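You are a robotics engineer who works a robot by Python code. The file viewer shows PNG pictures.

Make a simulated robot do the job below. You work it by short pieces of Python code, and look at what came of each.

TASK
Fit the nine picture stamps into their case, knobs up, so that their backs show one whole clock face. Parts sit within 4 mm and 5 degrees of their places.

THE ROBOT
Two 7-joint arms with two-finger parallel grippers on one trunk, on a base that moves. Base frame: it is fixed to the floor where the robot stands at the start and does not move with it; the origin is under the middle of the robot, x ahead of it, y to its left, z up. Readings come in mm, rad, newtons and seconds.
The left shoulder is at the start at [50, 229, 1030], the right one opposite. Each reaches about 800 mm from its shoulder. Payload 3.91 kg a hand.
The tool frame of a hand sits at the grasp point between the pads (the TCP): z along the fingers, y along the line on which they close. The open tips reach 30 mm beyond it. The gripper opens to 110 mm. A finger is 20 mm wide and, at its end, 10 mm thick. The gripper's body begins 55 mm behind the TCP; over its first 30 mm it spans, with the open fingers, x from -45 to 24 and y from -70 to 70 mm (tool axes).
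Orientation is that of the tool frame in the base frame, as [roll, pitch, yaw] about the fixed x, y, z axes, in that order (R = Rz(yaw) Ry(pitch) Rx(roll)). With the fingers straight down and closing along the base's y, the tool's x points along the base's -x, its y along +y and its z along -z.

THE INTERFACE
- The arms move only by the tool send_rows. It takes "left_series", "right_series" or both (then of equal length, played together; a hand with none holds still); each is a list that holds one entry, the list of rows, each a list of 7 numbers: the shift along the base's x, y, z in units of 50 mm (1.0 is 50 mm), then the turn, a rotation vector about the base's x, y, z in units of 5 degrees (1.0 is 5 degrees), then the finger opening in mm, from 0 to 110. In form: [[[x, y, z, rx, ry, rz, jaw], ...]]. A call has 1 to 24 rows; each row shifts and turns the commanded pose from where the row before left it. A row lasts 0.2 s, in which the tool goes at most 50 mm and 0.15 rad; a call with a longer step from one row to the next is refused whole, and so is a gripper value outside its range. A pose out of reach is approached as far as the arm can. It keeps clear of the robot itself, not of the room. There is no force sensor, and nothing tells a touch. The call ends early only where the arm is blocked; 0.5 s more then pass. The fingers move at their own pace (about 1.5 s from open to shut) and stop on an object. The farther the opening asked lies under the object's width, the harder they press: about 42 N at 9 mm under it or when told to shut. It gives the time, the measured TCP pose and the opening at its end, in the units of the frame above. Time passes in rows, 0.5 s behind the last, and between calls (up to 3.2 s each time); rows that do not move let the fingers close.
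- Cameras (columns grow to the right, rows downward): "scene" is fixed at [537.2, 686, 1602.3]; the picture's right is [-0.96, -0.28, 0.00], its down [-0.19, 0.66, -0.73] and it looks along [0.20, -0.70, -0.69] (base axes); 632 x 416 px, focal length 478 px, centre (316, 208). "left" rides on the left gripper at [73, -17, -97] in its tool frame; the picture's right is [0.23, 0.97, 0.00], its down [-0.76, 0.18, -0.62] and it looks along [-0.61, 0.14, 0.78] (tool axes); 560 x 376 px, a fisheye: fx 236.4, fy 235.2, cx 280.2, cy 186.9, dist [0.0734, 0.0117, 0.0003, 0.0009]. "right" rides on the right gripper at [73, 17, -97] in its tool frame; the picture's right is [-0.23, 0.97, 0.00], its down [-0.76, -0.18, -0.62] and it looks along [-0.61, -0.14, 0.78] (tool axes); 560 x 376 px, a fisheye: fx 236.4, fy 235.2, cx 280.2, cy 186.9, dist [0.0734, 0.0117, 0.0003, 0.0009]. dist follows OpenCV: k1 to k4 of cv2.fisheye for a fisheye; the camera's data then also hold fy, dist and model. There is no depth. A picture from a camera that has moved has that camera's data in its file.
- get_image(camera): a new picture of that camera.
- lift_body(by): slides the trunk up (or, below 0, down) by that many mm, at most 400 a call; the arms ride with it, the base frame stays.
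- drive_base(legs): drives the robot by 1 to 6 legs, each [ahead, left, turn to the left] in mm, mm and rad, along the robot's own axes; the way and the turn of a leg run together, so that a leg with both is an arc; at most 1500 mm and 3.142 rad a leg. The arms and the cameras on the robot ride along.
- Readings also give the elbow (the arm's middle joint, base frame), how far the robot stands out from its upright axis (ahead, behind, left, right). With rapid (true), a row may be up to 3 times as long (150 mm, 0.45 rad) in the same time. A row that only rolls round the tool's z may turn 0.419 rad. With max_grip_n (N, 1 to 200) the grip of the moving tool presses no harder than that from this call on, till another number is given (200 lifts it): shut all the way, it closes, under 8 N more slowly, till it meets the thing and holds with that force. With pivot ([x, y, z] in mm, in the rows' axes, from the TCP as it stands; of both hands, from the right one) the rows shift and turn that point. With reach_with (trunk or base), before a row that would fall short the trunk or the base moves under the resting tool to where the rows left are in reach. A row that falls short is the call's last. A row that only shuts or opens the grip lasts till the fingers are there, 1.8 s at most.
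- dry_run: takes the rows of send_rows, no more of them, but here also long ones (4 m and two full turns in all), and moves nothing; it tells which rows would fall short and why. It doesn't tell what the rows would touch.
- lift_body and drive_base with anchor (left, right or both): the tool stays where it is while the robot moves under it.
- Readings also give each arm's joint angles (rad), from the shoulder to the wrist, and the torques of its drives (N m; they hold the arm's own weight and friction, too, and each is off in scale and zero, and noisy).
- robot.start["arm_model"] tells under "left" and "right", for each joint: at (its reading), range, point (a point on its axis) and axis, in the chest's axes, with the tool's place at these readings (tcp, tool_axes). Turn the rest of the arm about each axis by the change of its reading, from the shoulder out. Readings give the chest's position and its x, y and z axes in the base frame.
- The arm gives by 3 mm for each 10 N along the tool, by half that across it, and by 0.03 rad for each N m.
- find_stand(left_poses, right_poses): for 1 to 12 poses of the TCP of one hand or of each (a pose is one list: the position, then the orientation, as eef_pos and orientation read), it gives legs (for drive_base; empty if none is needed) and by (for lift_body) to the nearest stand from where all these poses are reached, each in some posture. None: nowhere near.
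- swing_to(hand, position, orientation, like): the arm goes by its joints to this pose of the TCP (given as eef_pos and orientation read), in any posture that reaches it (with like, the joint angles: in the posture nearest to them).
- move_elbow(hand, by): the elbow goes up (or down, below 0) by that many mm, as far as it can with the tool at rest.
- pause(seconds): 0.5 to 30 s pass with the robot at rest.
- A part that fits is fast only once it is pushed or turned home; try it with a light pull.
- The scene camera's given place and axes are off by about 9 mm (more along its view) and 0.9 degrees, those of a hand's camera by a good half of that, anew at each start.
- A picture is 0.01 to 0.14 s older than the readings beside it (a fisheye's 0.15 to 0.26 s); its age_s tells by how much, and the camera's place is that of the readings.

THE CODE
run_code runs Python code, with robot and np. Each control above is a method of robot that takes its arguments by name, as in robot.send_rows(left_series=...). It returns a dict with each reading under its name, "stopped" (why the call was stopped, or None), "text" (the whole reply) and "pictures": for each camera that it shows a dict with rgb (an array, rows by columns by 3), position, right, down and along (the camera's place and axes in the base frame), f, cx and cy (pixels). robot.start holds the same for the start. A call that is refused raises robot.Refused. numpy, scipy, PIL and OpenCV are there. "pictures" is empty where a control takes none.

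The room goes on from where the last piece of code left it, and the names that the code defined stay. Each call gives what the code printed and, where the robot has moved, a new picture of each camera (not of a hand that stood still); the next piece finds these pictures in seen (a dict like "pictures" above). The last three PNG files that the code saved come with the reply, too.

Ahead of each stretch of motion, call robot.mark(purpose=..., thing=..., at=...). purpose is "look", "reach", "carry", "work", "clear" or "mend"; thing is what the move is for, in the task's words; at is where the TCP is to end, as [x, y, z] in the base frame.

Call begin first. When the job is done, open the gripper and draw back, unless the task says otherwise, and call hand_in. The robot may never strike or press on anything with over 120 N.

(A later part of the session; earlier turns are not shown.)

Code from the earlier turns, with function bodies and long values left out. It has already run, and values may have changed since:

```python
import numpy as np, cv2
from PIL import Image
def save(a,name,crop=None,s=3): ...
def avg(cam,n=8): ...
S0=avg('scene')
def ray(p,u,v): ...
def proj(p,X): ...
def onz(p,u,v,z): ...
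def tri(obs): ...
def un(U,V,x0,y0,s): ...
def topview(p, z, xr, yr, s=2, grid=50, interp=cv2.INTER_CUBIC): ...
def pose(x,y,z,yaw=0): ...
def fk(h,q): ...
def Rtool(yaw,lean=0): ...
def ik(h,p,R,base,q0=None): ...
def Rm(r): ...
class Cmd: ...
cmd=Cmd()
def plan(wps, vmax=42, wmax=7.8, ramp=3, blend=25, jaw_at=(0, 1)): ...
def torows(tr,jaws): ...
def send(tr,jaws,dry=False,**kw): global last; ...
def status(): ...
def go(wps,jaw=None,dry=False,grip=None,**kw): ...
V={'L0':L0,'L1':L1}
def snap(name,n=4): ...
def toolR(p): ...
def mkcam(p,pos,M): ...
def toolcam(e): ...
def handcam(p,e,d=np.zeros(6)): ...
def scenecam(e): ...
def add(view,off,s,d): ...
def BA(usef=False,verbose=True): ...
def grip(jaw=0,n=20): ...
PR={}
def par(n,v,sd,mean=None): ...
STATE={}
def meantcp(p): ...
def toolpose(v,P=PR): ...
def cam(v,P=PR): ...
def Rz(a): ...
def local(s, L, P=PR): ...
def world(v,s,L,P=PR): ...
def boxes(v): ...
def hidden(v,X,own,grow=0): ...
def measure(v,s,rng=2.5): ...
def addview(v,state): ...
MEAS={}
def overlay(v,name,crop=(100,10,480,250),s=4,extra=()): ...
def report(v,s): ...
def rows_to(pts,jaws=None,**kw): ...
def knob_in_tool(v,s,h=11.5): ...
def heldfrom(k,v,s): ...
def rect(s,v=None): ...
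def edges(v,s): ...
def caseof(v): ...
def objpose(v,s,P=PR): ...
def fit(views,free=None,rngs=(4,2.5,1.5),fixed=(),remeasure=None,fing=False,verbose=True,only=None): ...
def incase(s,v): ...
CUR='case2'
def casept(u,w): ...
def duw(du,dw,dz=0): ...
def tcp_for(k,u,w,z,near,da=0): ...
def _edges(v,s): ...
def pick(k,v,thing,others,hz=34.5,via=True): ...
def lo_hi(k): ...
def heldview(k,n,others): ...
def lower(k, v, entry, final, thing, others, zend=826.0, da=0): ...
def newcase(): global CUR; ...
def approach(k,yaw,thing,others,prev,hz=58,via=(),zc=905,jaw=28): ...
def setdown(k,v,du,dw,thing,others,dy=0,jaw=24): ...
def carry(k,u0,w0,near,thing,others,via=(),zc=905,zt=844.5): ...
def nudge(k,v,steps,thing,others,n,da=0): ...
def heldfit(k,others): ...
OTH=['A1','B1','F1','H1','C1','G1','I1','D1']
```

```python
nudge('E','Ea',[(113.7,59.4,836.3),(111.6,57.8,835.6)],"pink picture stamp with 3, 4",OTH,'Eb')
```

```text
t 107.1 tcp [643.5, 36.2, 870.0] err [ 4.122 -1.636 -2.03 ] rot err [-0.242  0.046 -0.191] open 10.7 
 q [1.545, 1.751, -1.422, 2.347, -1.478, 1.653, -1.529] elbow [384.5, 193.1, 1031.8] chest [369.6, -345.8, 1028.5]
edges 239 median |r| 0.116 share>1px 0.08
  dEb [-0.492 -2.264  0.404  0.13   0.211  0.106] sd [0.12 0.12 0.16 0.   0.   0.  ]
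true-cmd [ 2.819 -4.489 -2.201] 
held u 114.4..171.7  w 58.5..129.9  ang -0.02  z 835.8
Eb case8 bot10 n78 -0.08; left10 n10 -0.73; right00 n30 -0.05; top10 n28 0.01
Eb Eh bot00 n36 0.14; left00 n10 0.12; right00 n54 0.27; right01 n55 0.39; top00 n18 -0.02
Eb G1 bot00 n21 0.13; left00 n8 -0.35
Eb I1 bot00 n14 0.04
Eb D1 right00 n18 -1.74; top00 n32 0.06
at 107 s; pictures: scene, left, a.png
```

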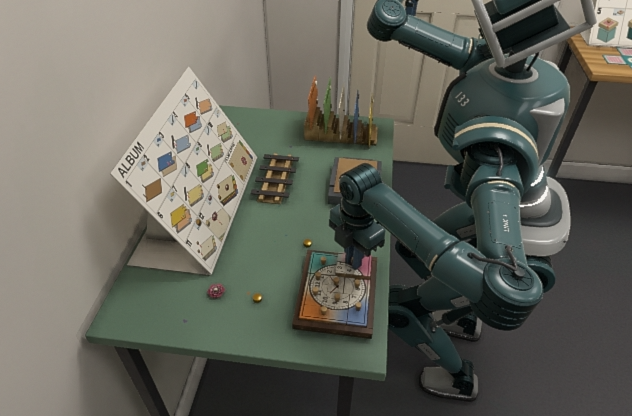

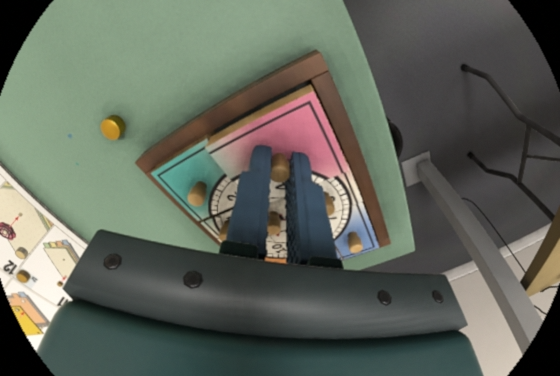

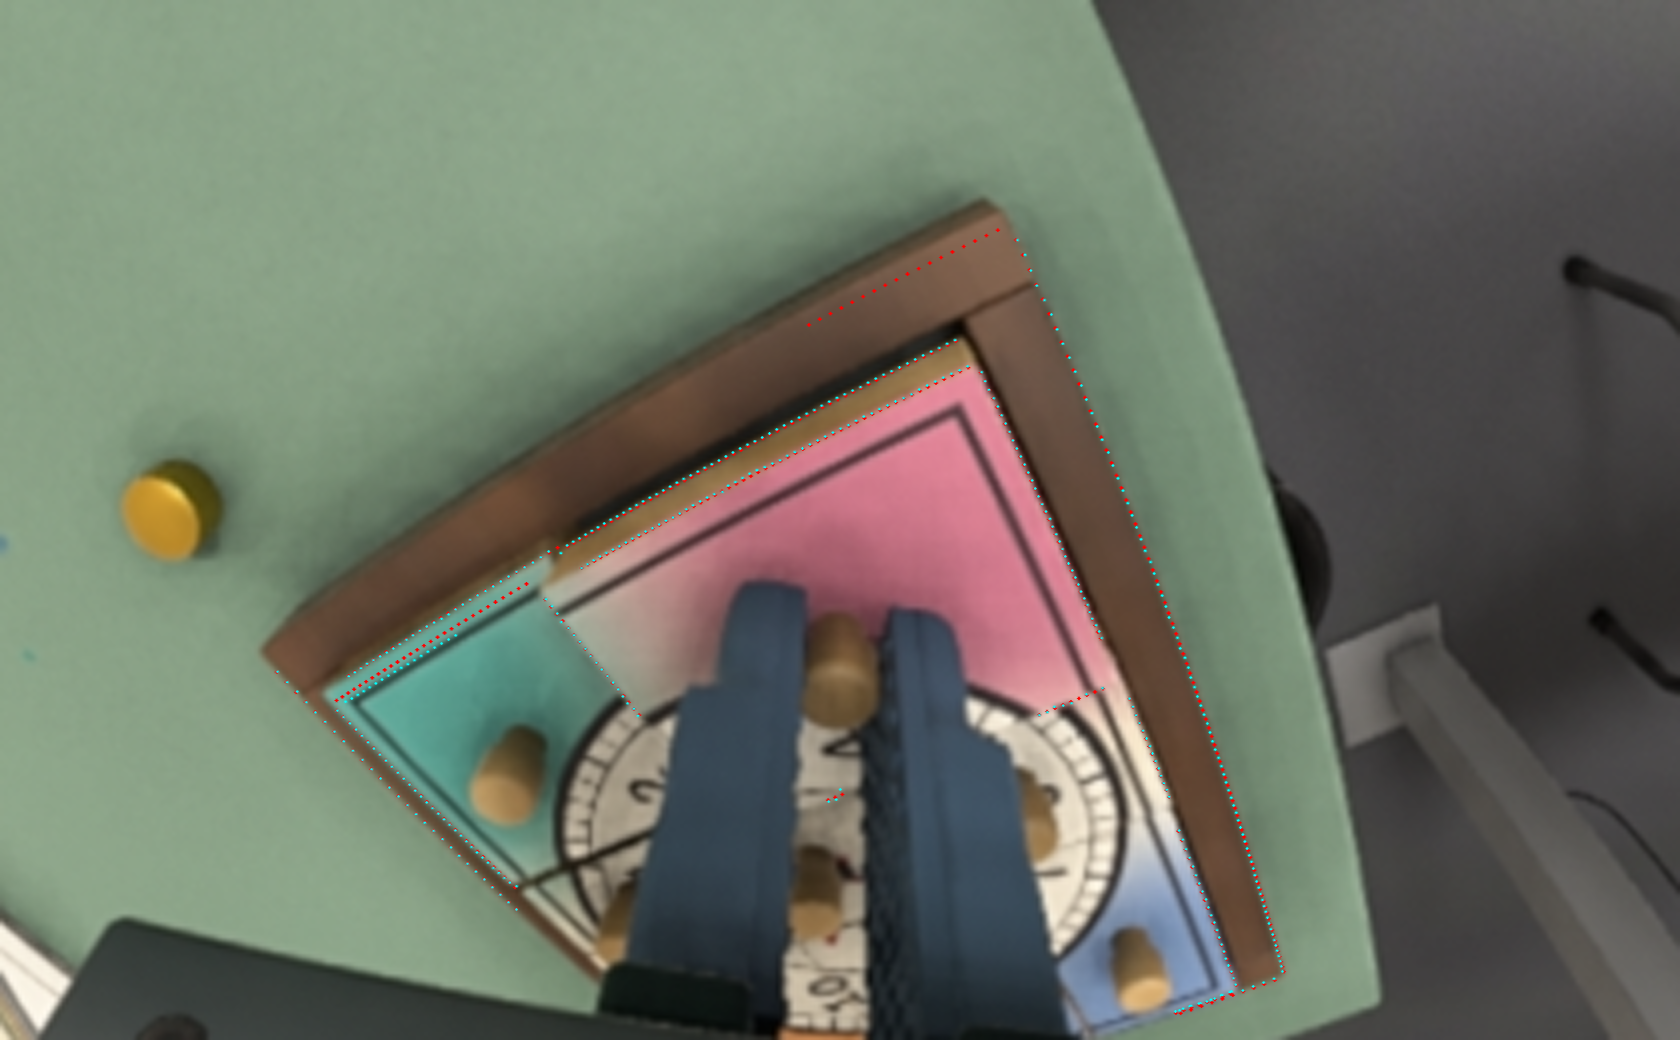

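```python
PR['dEb']=np.r_[cmd.p+[2.9,-1.7,-2.3]-V['Eb']['t0'],0,0,0]
fit(['Eb'],free=['dEb'],rngs=(1.8,1.5,1.5),only=[CUR]+OTH)
print('true-cmd',toolpose('Eb')[0]-cmd.p,'\nheld',rect('Eh','Eb'));[report('Eb',s) for s in STATE['Eb'] if MEAS['Eb',s] is not None];overlay('Eb','a.png',(110,30,410,260),5)
```

```text
edges 295 median |r| 0.116 share>1px 0.0
  dEb [-1.001  0.392  0.104 -0.037  0.044  0.15 ] sd [0.12 0.08 0.15 0.   0.   0.  ]
true-cmd [ 2.311 -1.833 -2.501] 
held u 111.8..169.1  w 58.6..129.9  ang 0.03  z 835.5
Eb case8 bot10 n80 -0.12; left10 n10 -0.14; right00 n68 -0.06; top10 n29 -0.02
Eb Eh bot00 n35 0.14; left00 n10 0.12; right00 n56 0.27; right01 n55 0.39; top00 n18 -0.02
Eb G1 bot00 n22 0.21; left00 n8 0.33
Eb I1 bot00 n14 0.11
Eb D1 right00 n32 0.07; top00 n32 0.01
at 107 s; pictures: a.png
```

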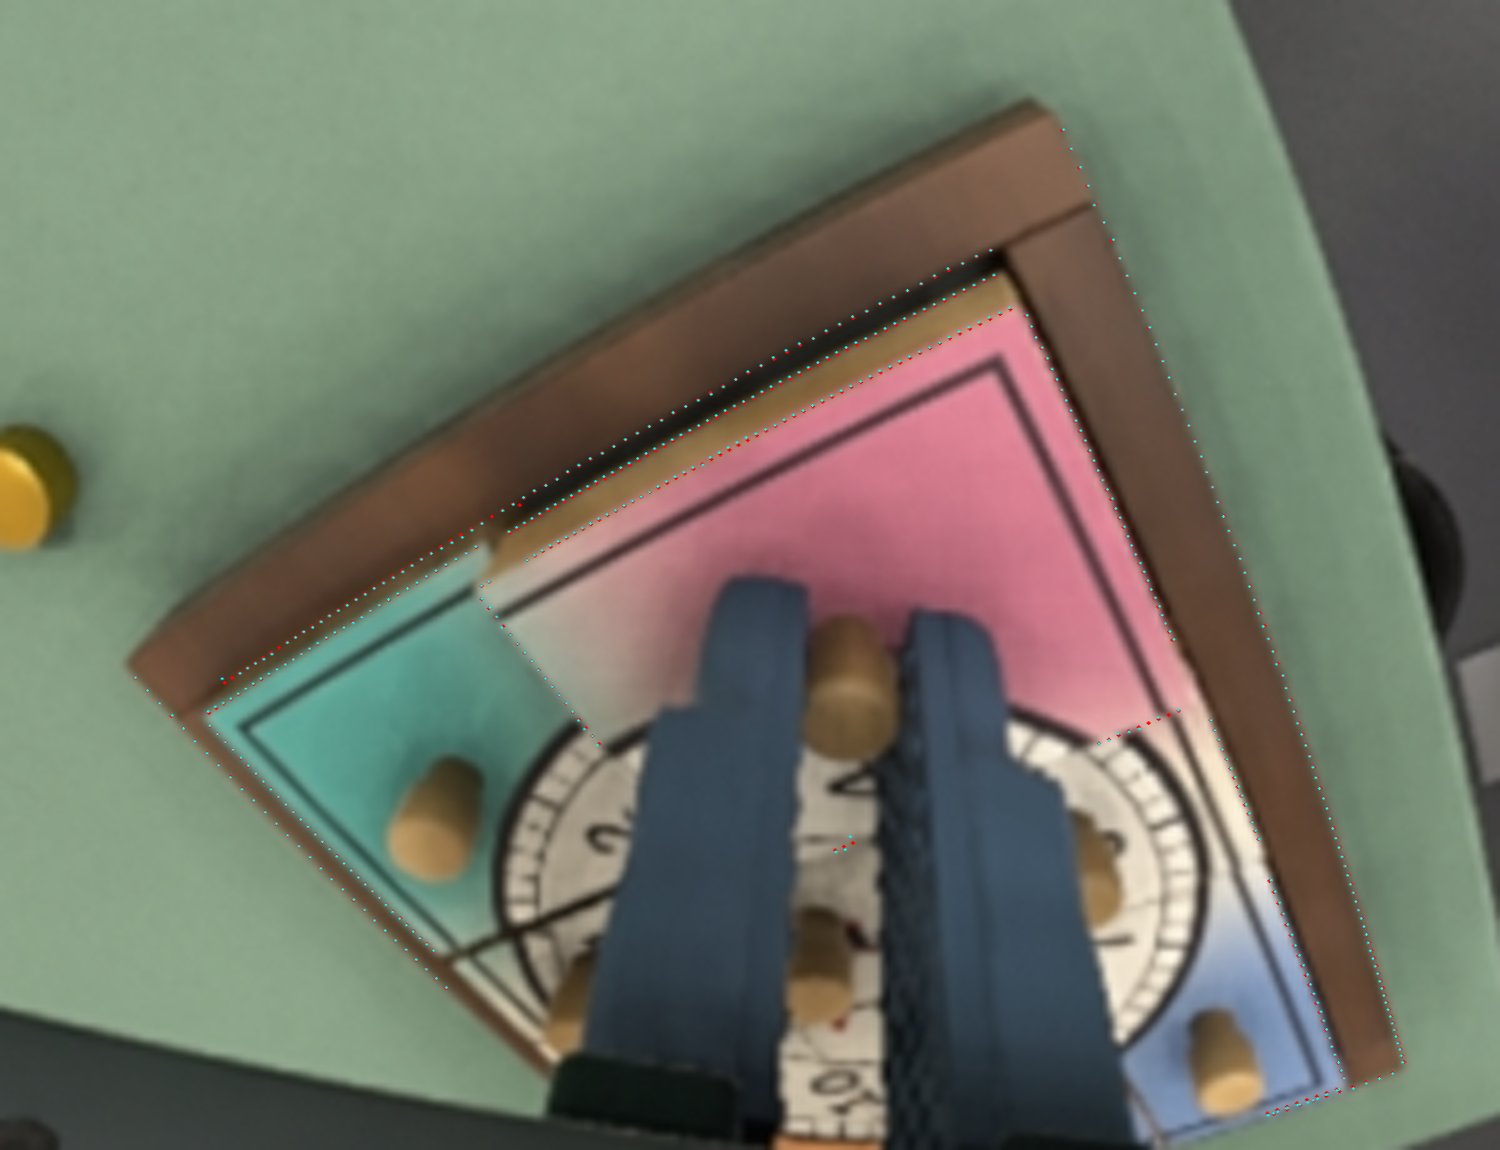

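```python
def heldview(k,n,others):
    prev=[v for v in STATE][-1];off=toolpose(prev)[0]-V[prev]['cmd'][0]
    snap(n);addview(n,[CUR,k+'h']+others);PR['d'+n][:3]=cmd.p+off-V[n]['t0']
    fit([n],free=['d'+n],rngs=(2.5,2,1.5),only=[CUR]+others)
    print('true-cmd',toolpose(n)[0]-cmd.p,'\nheld',rect(k+'h',n));[report(n,s) for s in STATE[n] if MEAS[n,s] is not None and s[1]!='0']
    overlay(n,'a.png',(110,30,410,260),5)
nudge('E','Eb',[(112,58.2,834.3),(112.1,58.2,831.5),(112.3,58.3,828.5),(112.5,58.4,826.3)],"pink picture stamp with 3, 4",OTH,'Ec')
```

```text
t 108.1 tcp [642.6, 36.0, 858.7] err [ 2.951 -1.201 -4.083] rot err [-0.242  0.046 -0.163] open 10.7 
 q [1.524, 1.756, -1.443, 2.353, -1.504, 1.62, -1.531] elbow [385.7, 191.2, 1032.9] chest [369.6, -345.8, 1028.5]
edges 325 median |r| 0.119 share>1px 0.01
  dEc [-0.461  0.751  1.587 -0.01  -0.009  0.152] sd [0.1  0.06 0.15 0.   0.   0.  ]
true-cmd [ 1.979 -1.139 -1.82 ] 
held u 111.8..169.1  w 58.6..129.9  ang 0.03  z 827.0
Ec case8 bot10 n82 -0.09; left10 n5 0.09; right00 n74 0.28; right10 n26 -0.11; top10 n29 -0.04
Ec Eh bot00 n40 0.16; right00 n58 0.29; right01 n55 -0.04
Ec G1 bot00 n22 0.16; left00 n4 0.53
Ec I1 bot00 n17 0.06
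Ec D1 right00 n33 0.05; top00 n33 -0.01
at 108 s; pictures: scene, left, a.png
```

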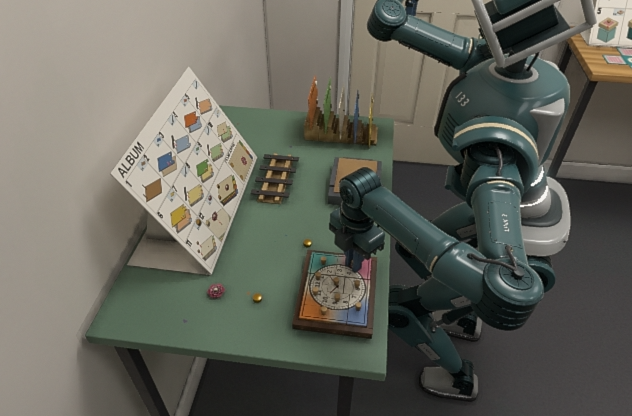

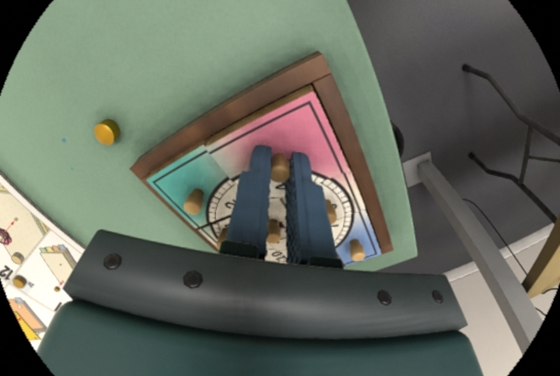

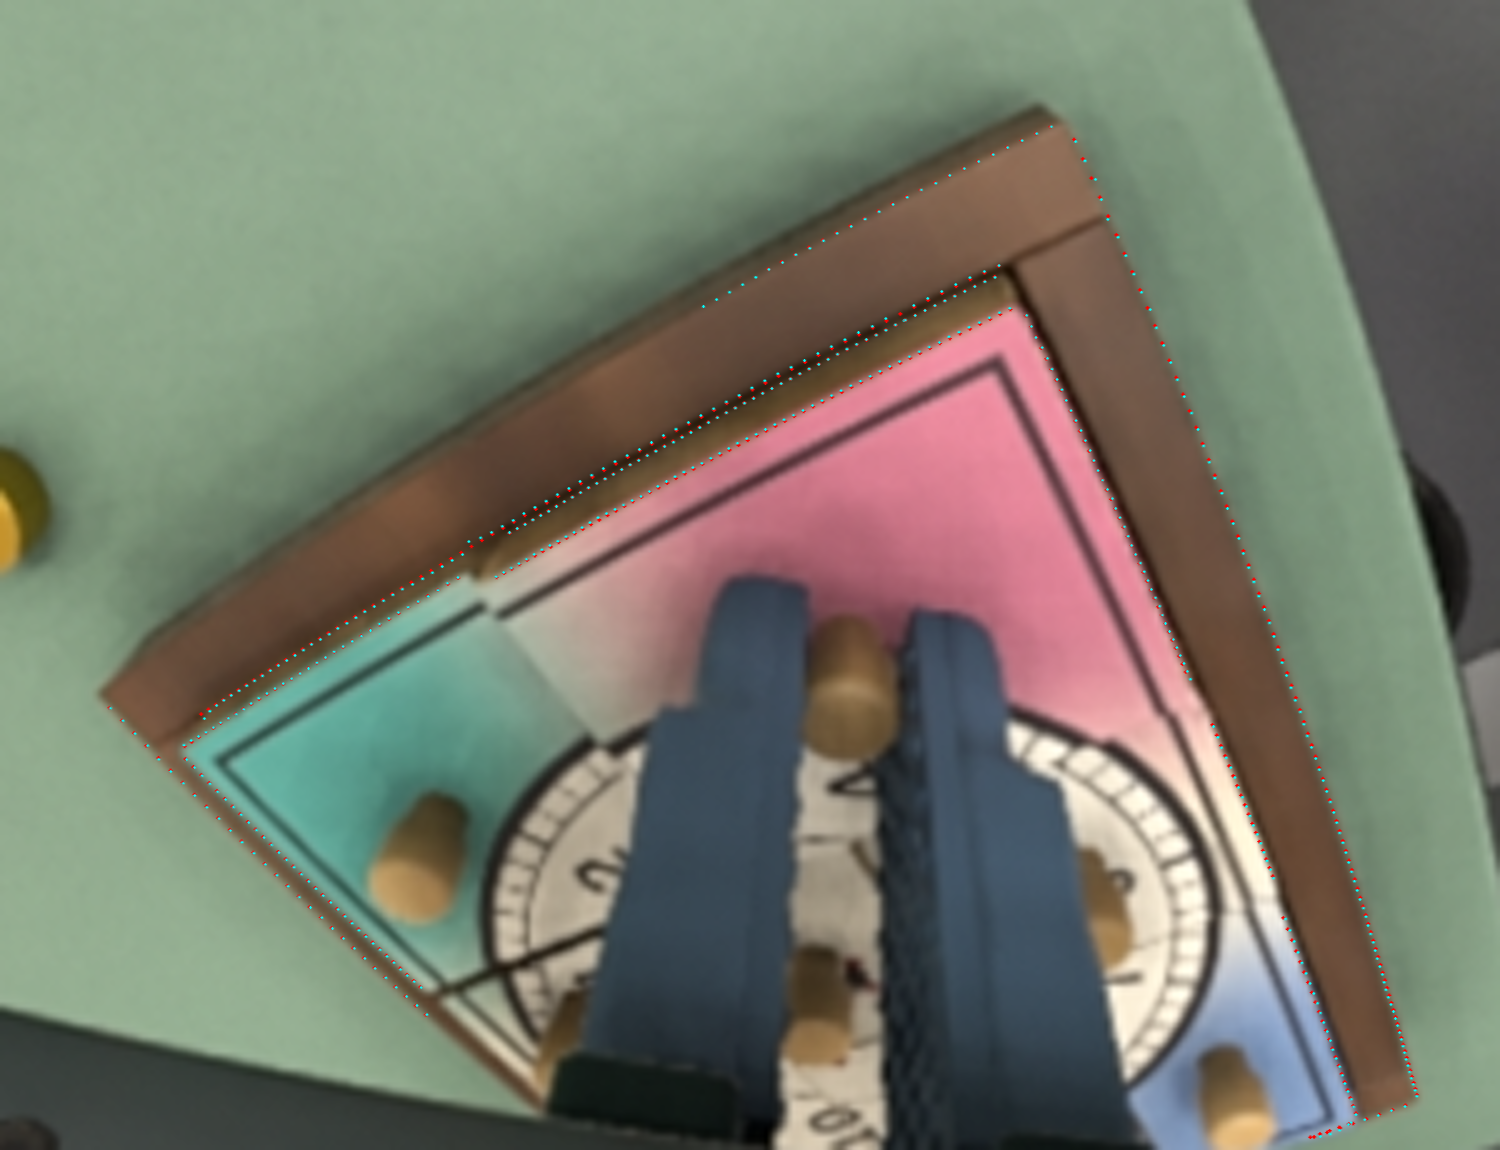

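```python
setdown('E','Ec',.7,0,"pink picture stamp with 3, 4",OTH)
```

```text
t 109.0 tcp [643.7, 35.3, 857.5] err [ 3.947 -1.208 -1.993] rot err [-0.304 -0.051 -0.162] open 23.9 
 q [1.517, 1.756, -1.447, 2.353, -1.511, 1.611, -1.531] elbow [383.6, 191.6, 1031.6] chest [369.6, -345.8, 1028.5]
edges 408 median |r| 0.095 share>1px 0.02
  dEr [-0.168  0.046  0.489  0.002  0.075  0.012] sd [0.56 0.56 0.15 0.   0.   0.  ]
  case9 [662.382  93.584   8.344] sd [0.57 0.56 0.12]
  E1 [140.809  94.314   0.069] sd [0.07 0.08 0.12]
true-cmd [ 2.8   -0.904 -1.496] 
 E u 112.2..169.5  w 58.6..130.0  ang 0.07  z 823.9
Er E1 bot00 n41 -0.00; right00 n59 -0.01
at 109 s; pictures: scene, left, a.png
```

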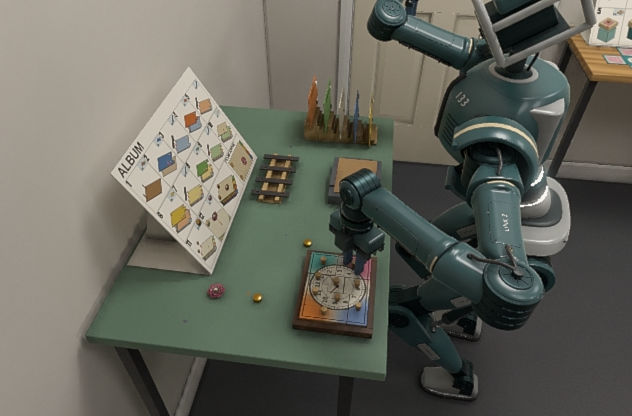

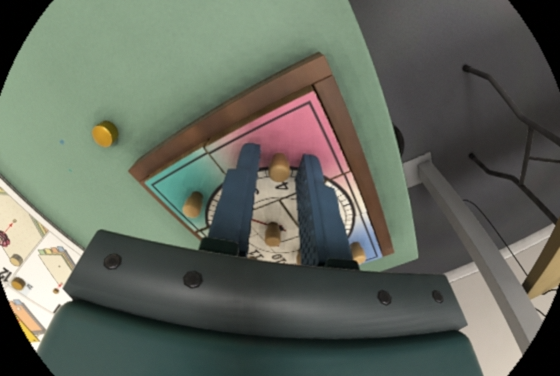

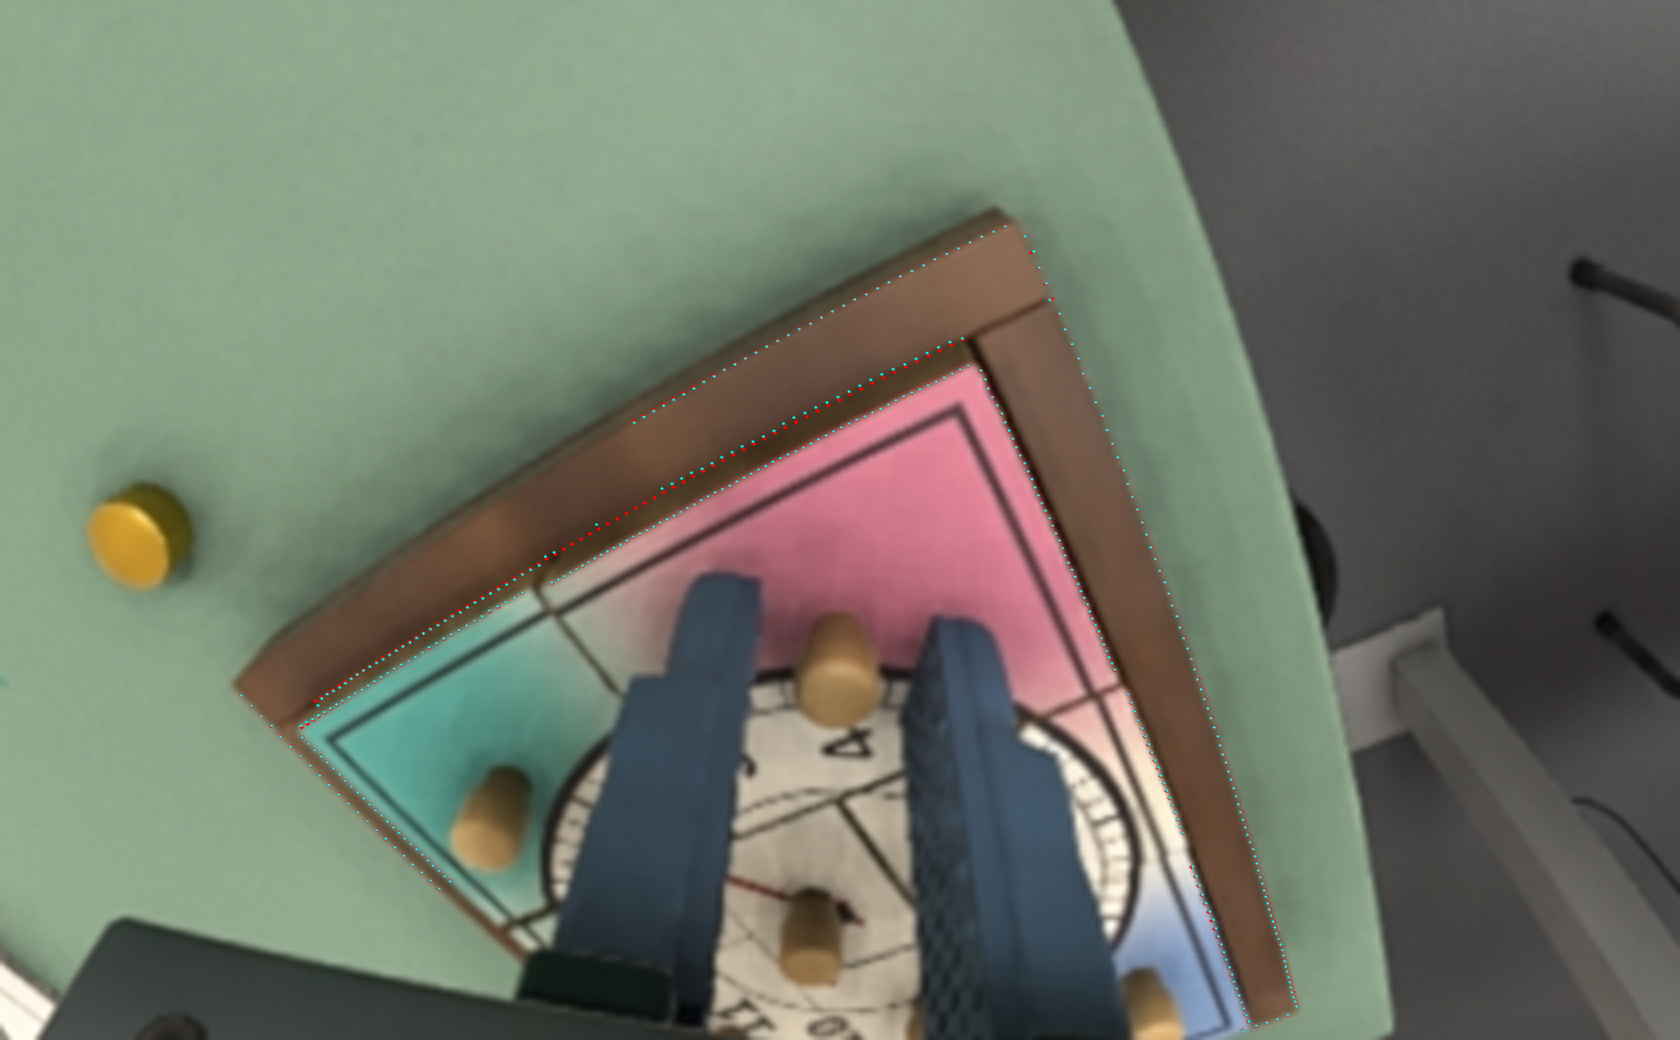

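```python
w=[(cmd.p+[0,0,55],cmd.yaw,0),((672,90,1005),cmd.yaw,0)]
tr=plan(w,blend=25,vmax=36);jaws=[24,24,24]+[110]*(len(tr)-3);print(tr.round())
print(robot.dry_run(left_series=[torows(tr,jaws)])['text'])
robot.mark(purpose="clear",thing="picture stamps in their case",at=[672,90,1005])
send(tr,jaws)
ALL9=OTH+['E1'];p=snap('Z',6);addview('Z',[CUR]+ALL9);PR['dZ'][:3]=0
fit(['Z'],free=['dZ'],rngs=(2,1.5,1.5))
save(p['rgb'],'b.png',None,3)
# top view in the case's own axes
s=7;W,Hh=PR['scase'];uu,ww=np.meshgrid(np.arange(-20,W+20,1/s),np.arange(-20,Hh+20,1/s))
c=PR[CUR];X=np.stack([Hh/2-ww,W/2-uu,0*uu],-1)@Rz(c[2]).T+[c[0],c[1],PR['zin'][0]]
uv=proj(cam('Z'),X).astype(np.float32);Image.fromarray(cv2.remap(p['rgb'],uv[...,0],uv[...,1],cv2.INTER_CUBIC)).save('a.png')
```

```text
[[ 640.   37.  869.   58.    0.]
 [ 640.   37.  889.   58.    0.]
 [ 642.   41.  918.   58.    0.]
 [ 650.   54.  944.   58.    0.]
 [ 659.   68.  968.   58.    0.]
 [ 665.   79.  987.   58.    0.]
 [ 670.   86.  999.   58.    0.]
 [ 672.   90. 1005.   58.    0.]]
every row is in reach
t 111.7 tcp [675.9, 87.8, 1003.5] err [ 3.9 -2.2 -1.5] rot err [-0.067  0.002 -0.048] open 109.6 
 q [0.899, 1.621, -0.389, 2.005, -1.307, 2.012, -1.667] elbow [426.6, 191.8, 1059.9] chest [369.6, -346.2, 1039.4]
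edges 401 median |r| 0.119 share>1px 0.0
  dZ [ 0.08  -0.017 -2.011 -0.015 -0.02  -0.07 ] sd [0.3  0.28 0.15 0.   0.   0.  ]
at 112 s; pictures: scene, left, b.png, a.png
```

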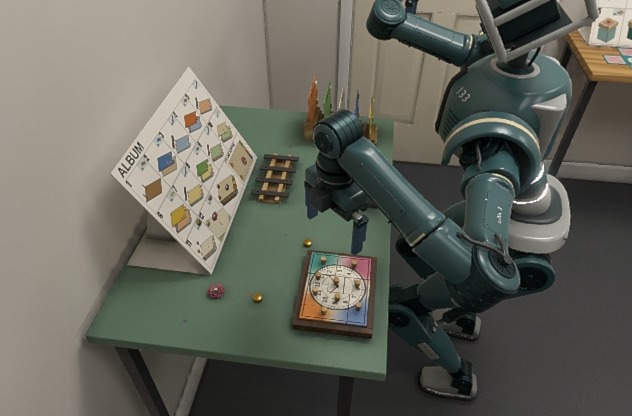

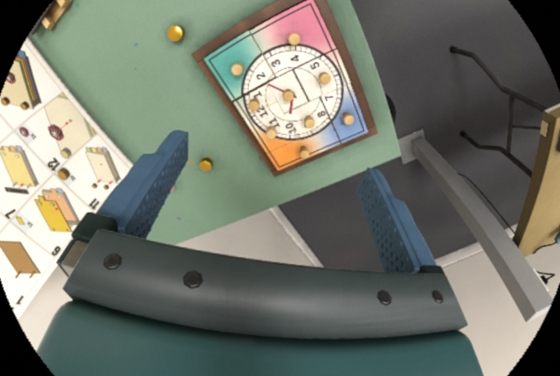

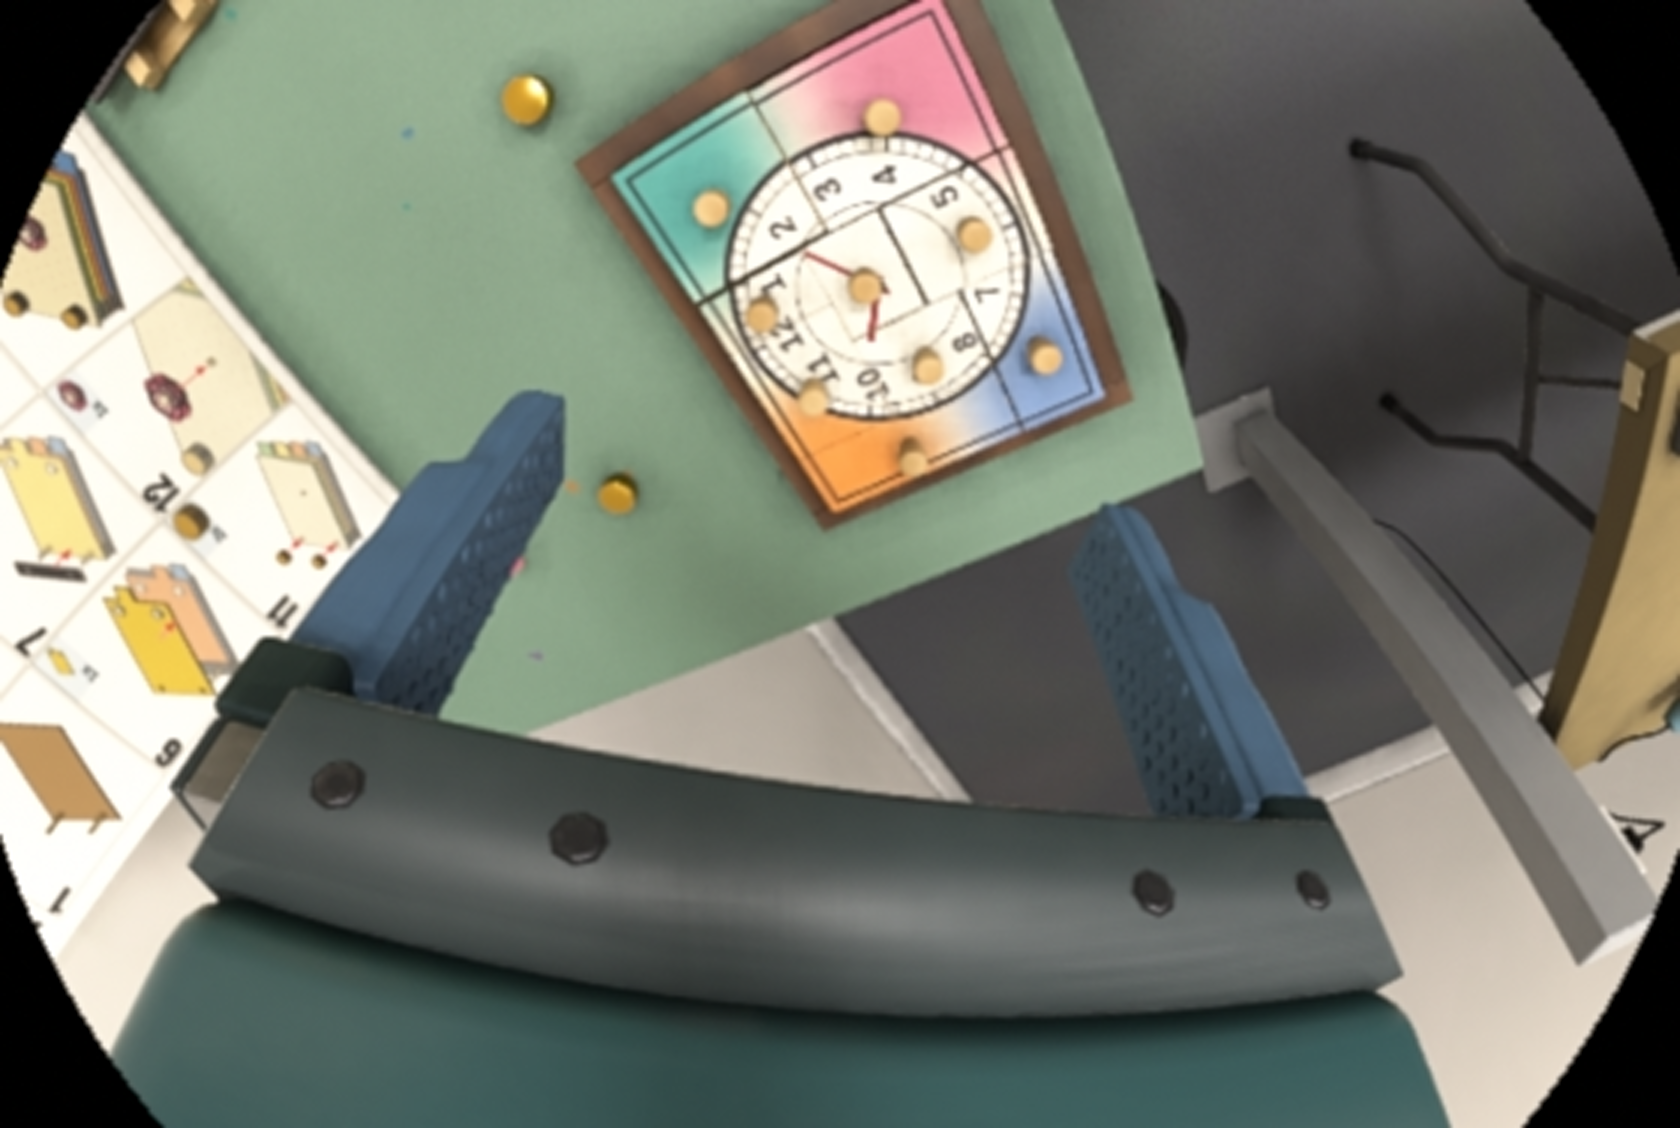

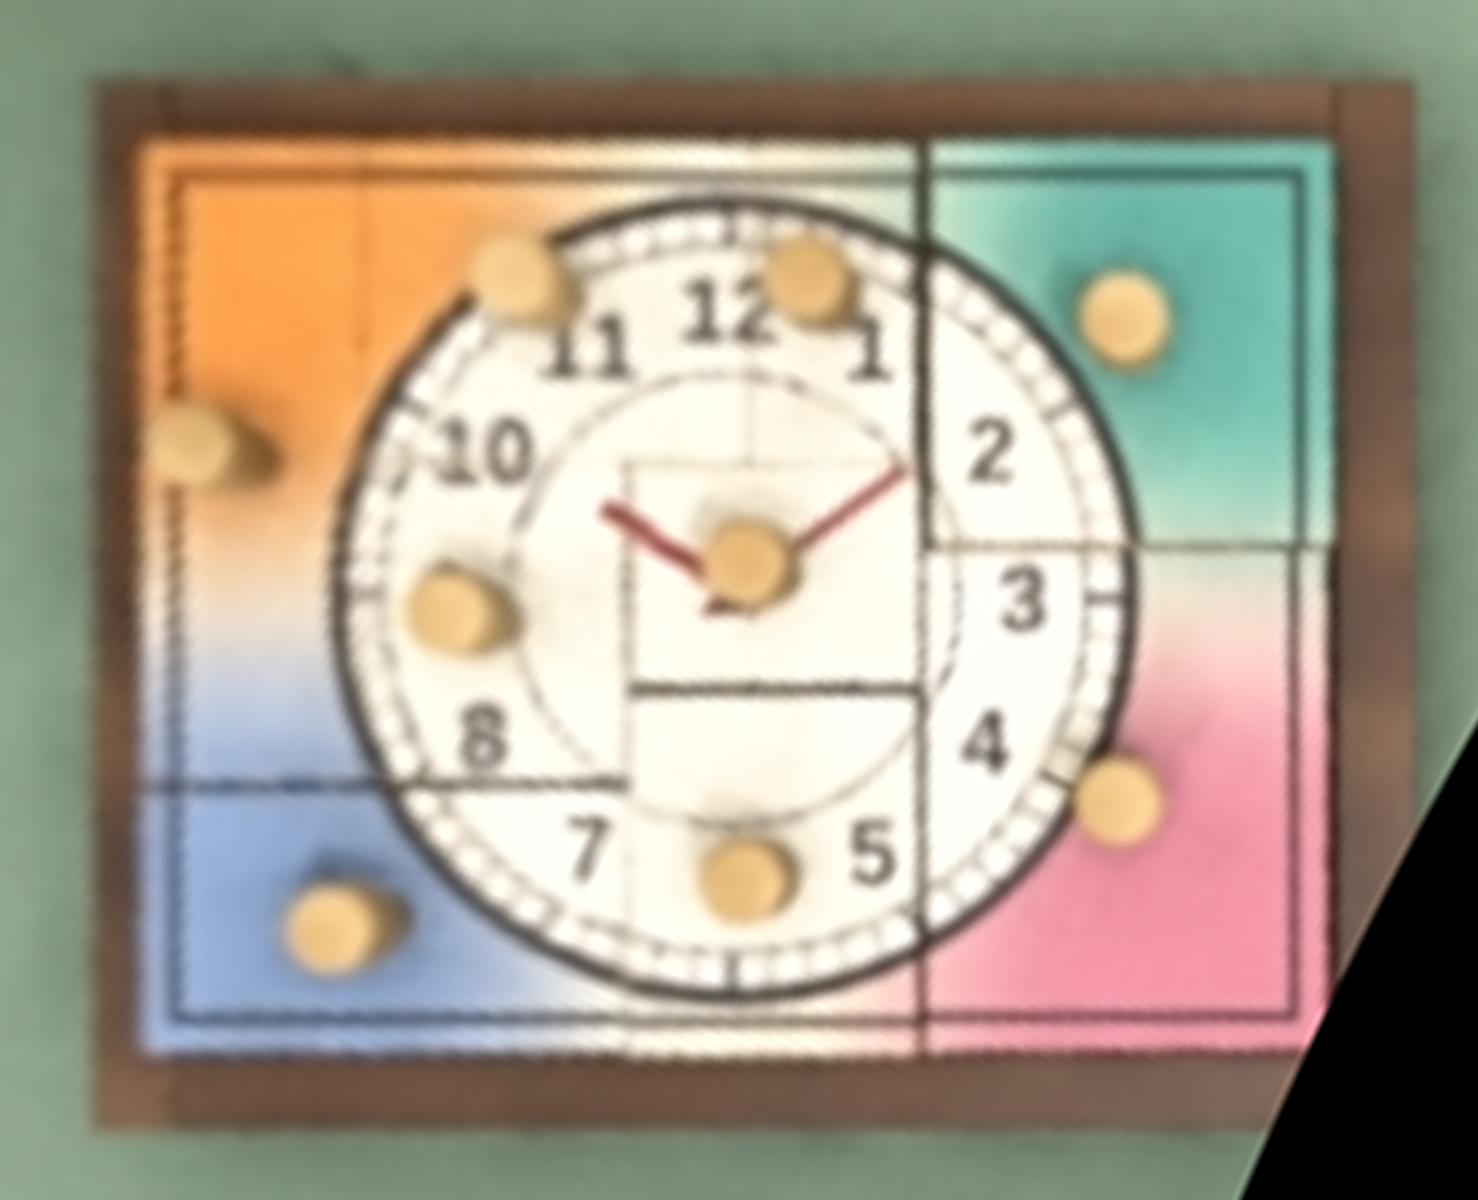

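```python
for k in 'ABCDEFGHI':par(k+'1',PR[k+'1'],[.5,.5,.5])
fit(['Er','Z'],free=['dZ','dEr',CUR]+ALL9,rngs=(1.5,1.5),verbose=False)
W,Hh=PR['scase'];sz={k:PR['s'+k] for k in 'ABCDEFGHI'}
g=(W-sum(sz[k][0] for k in 'BAFD'))/5;gv=(Hh-sum(sz[k][1] for k in 'ACI'))/4
u0={'B':g,'G':g,'A':2*g+sz['B'][0],'H':2*g+sz['B'][0],'F':3*g+sz['B'][0]+sz['A'][0],'C':2*g+sz['G'][0],'I':2*g+sz['G'][0],'D':W-g-sz['D'][0],'E':W-g-sz['E'][0]}
w0={'B':gv,'A':gv,'F':gv,'D':gv,'H':2*gv+sz['A'][1],'C':2*gv+sz['A'][1],**{k:Hh-gv-sz[k][1] for k in 'GIE'}}
for k in 'BAFDHCGIE':
    q=PR[k+'1'];print(k,'off %.1f mm, %.1f deg'%(np.hypot(q[0]-sz[k][0]/2-u0[k],q[1]-sz[k][1]/2-w0[k]),q[2]))
print('case moved',PR[CUR]-PR['case'])
S1=avg('scene')
save(np.hstack([S0['rgb'][50:390,80:410],S1['rgb'][50:390,80:410]]),'a.png',None,2.5)
```

```text
B off 0.9 mm, 0.1 deg
A off 0.9 mm, -0.3 deg
F off 1.8 mm, -0.4 deg
D off 0.6 mm, 0.0 deg
H off 1.5 mm, 0.0 deg
C off 1.1 mm, -0.3 deg
G off 0.7 mm, 0.1 deg
I off 1.0 mm, 0.2 deg
E off 1.1 mm, 0.1 deg
case moved [ 2.213  0.377 -0.471]
at 112 s; pictures: a.png
```

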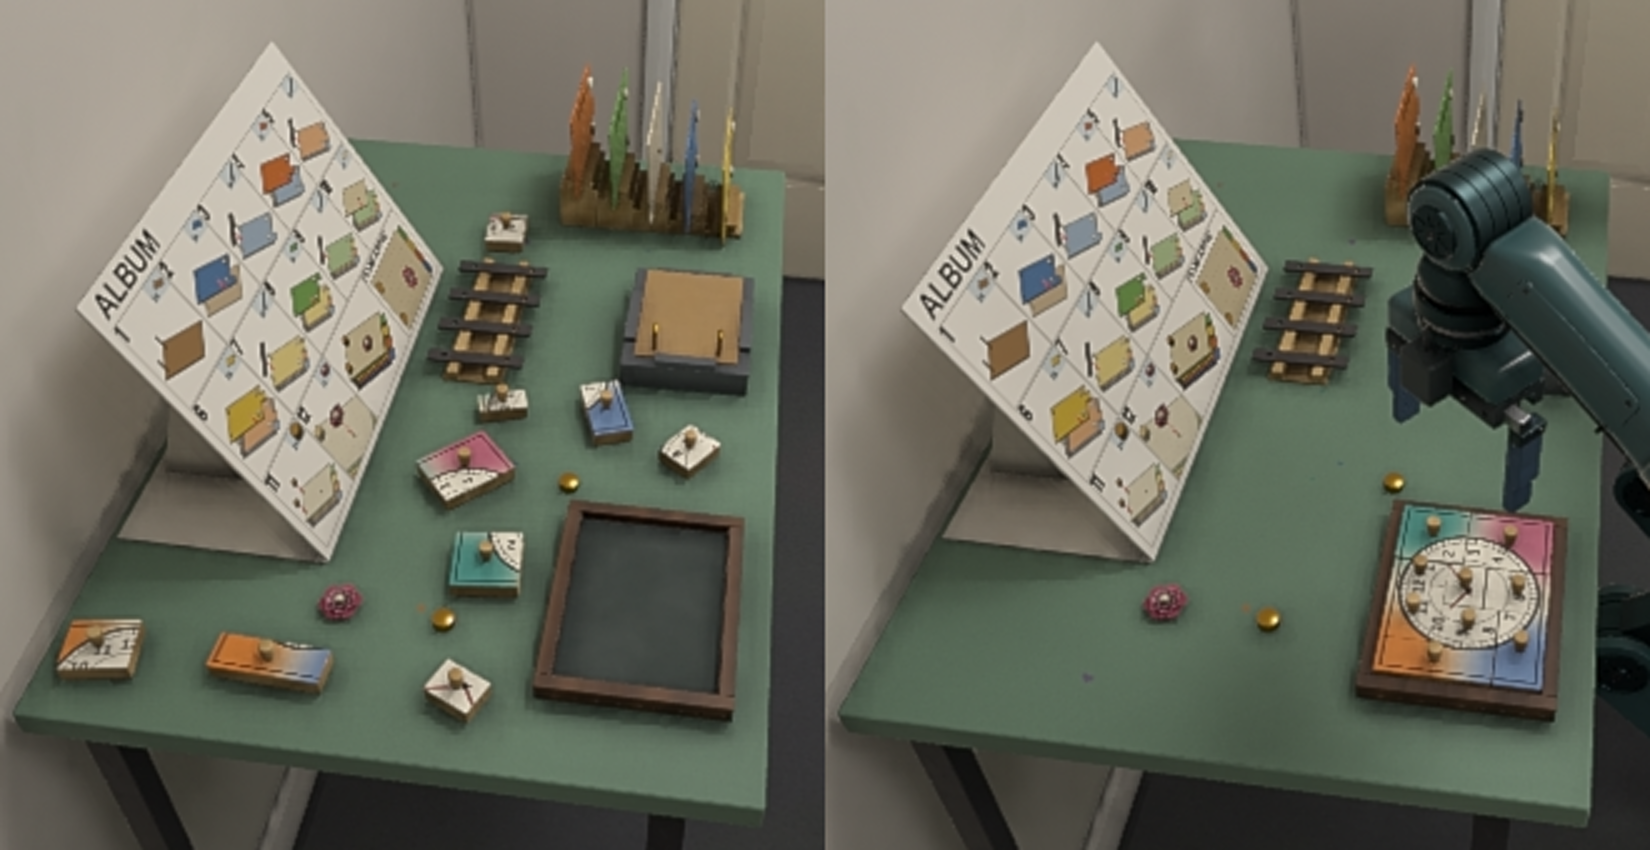

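Request:
hand_in()

```text
Handed in.
```

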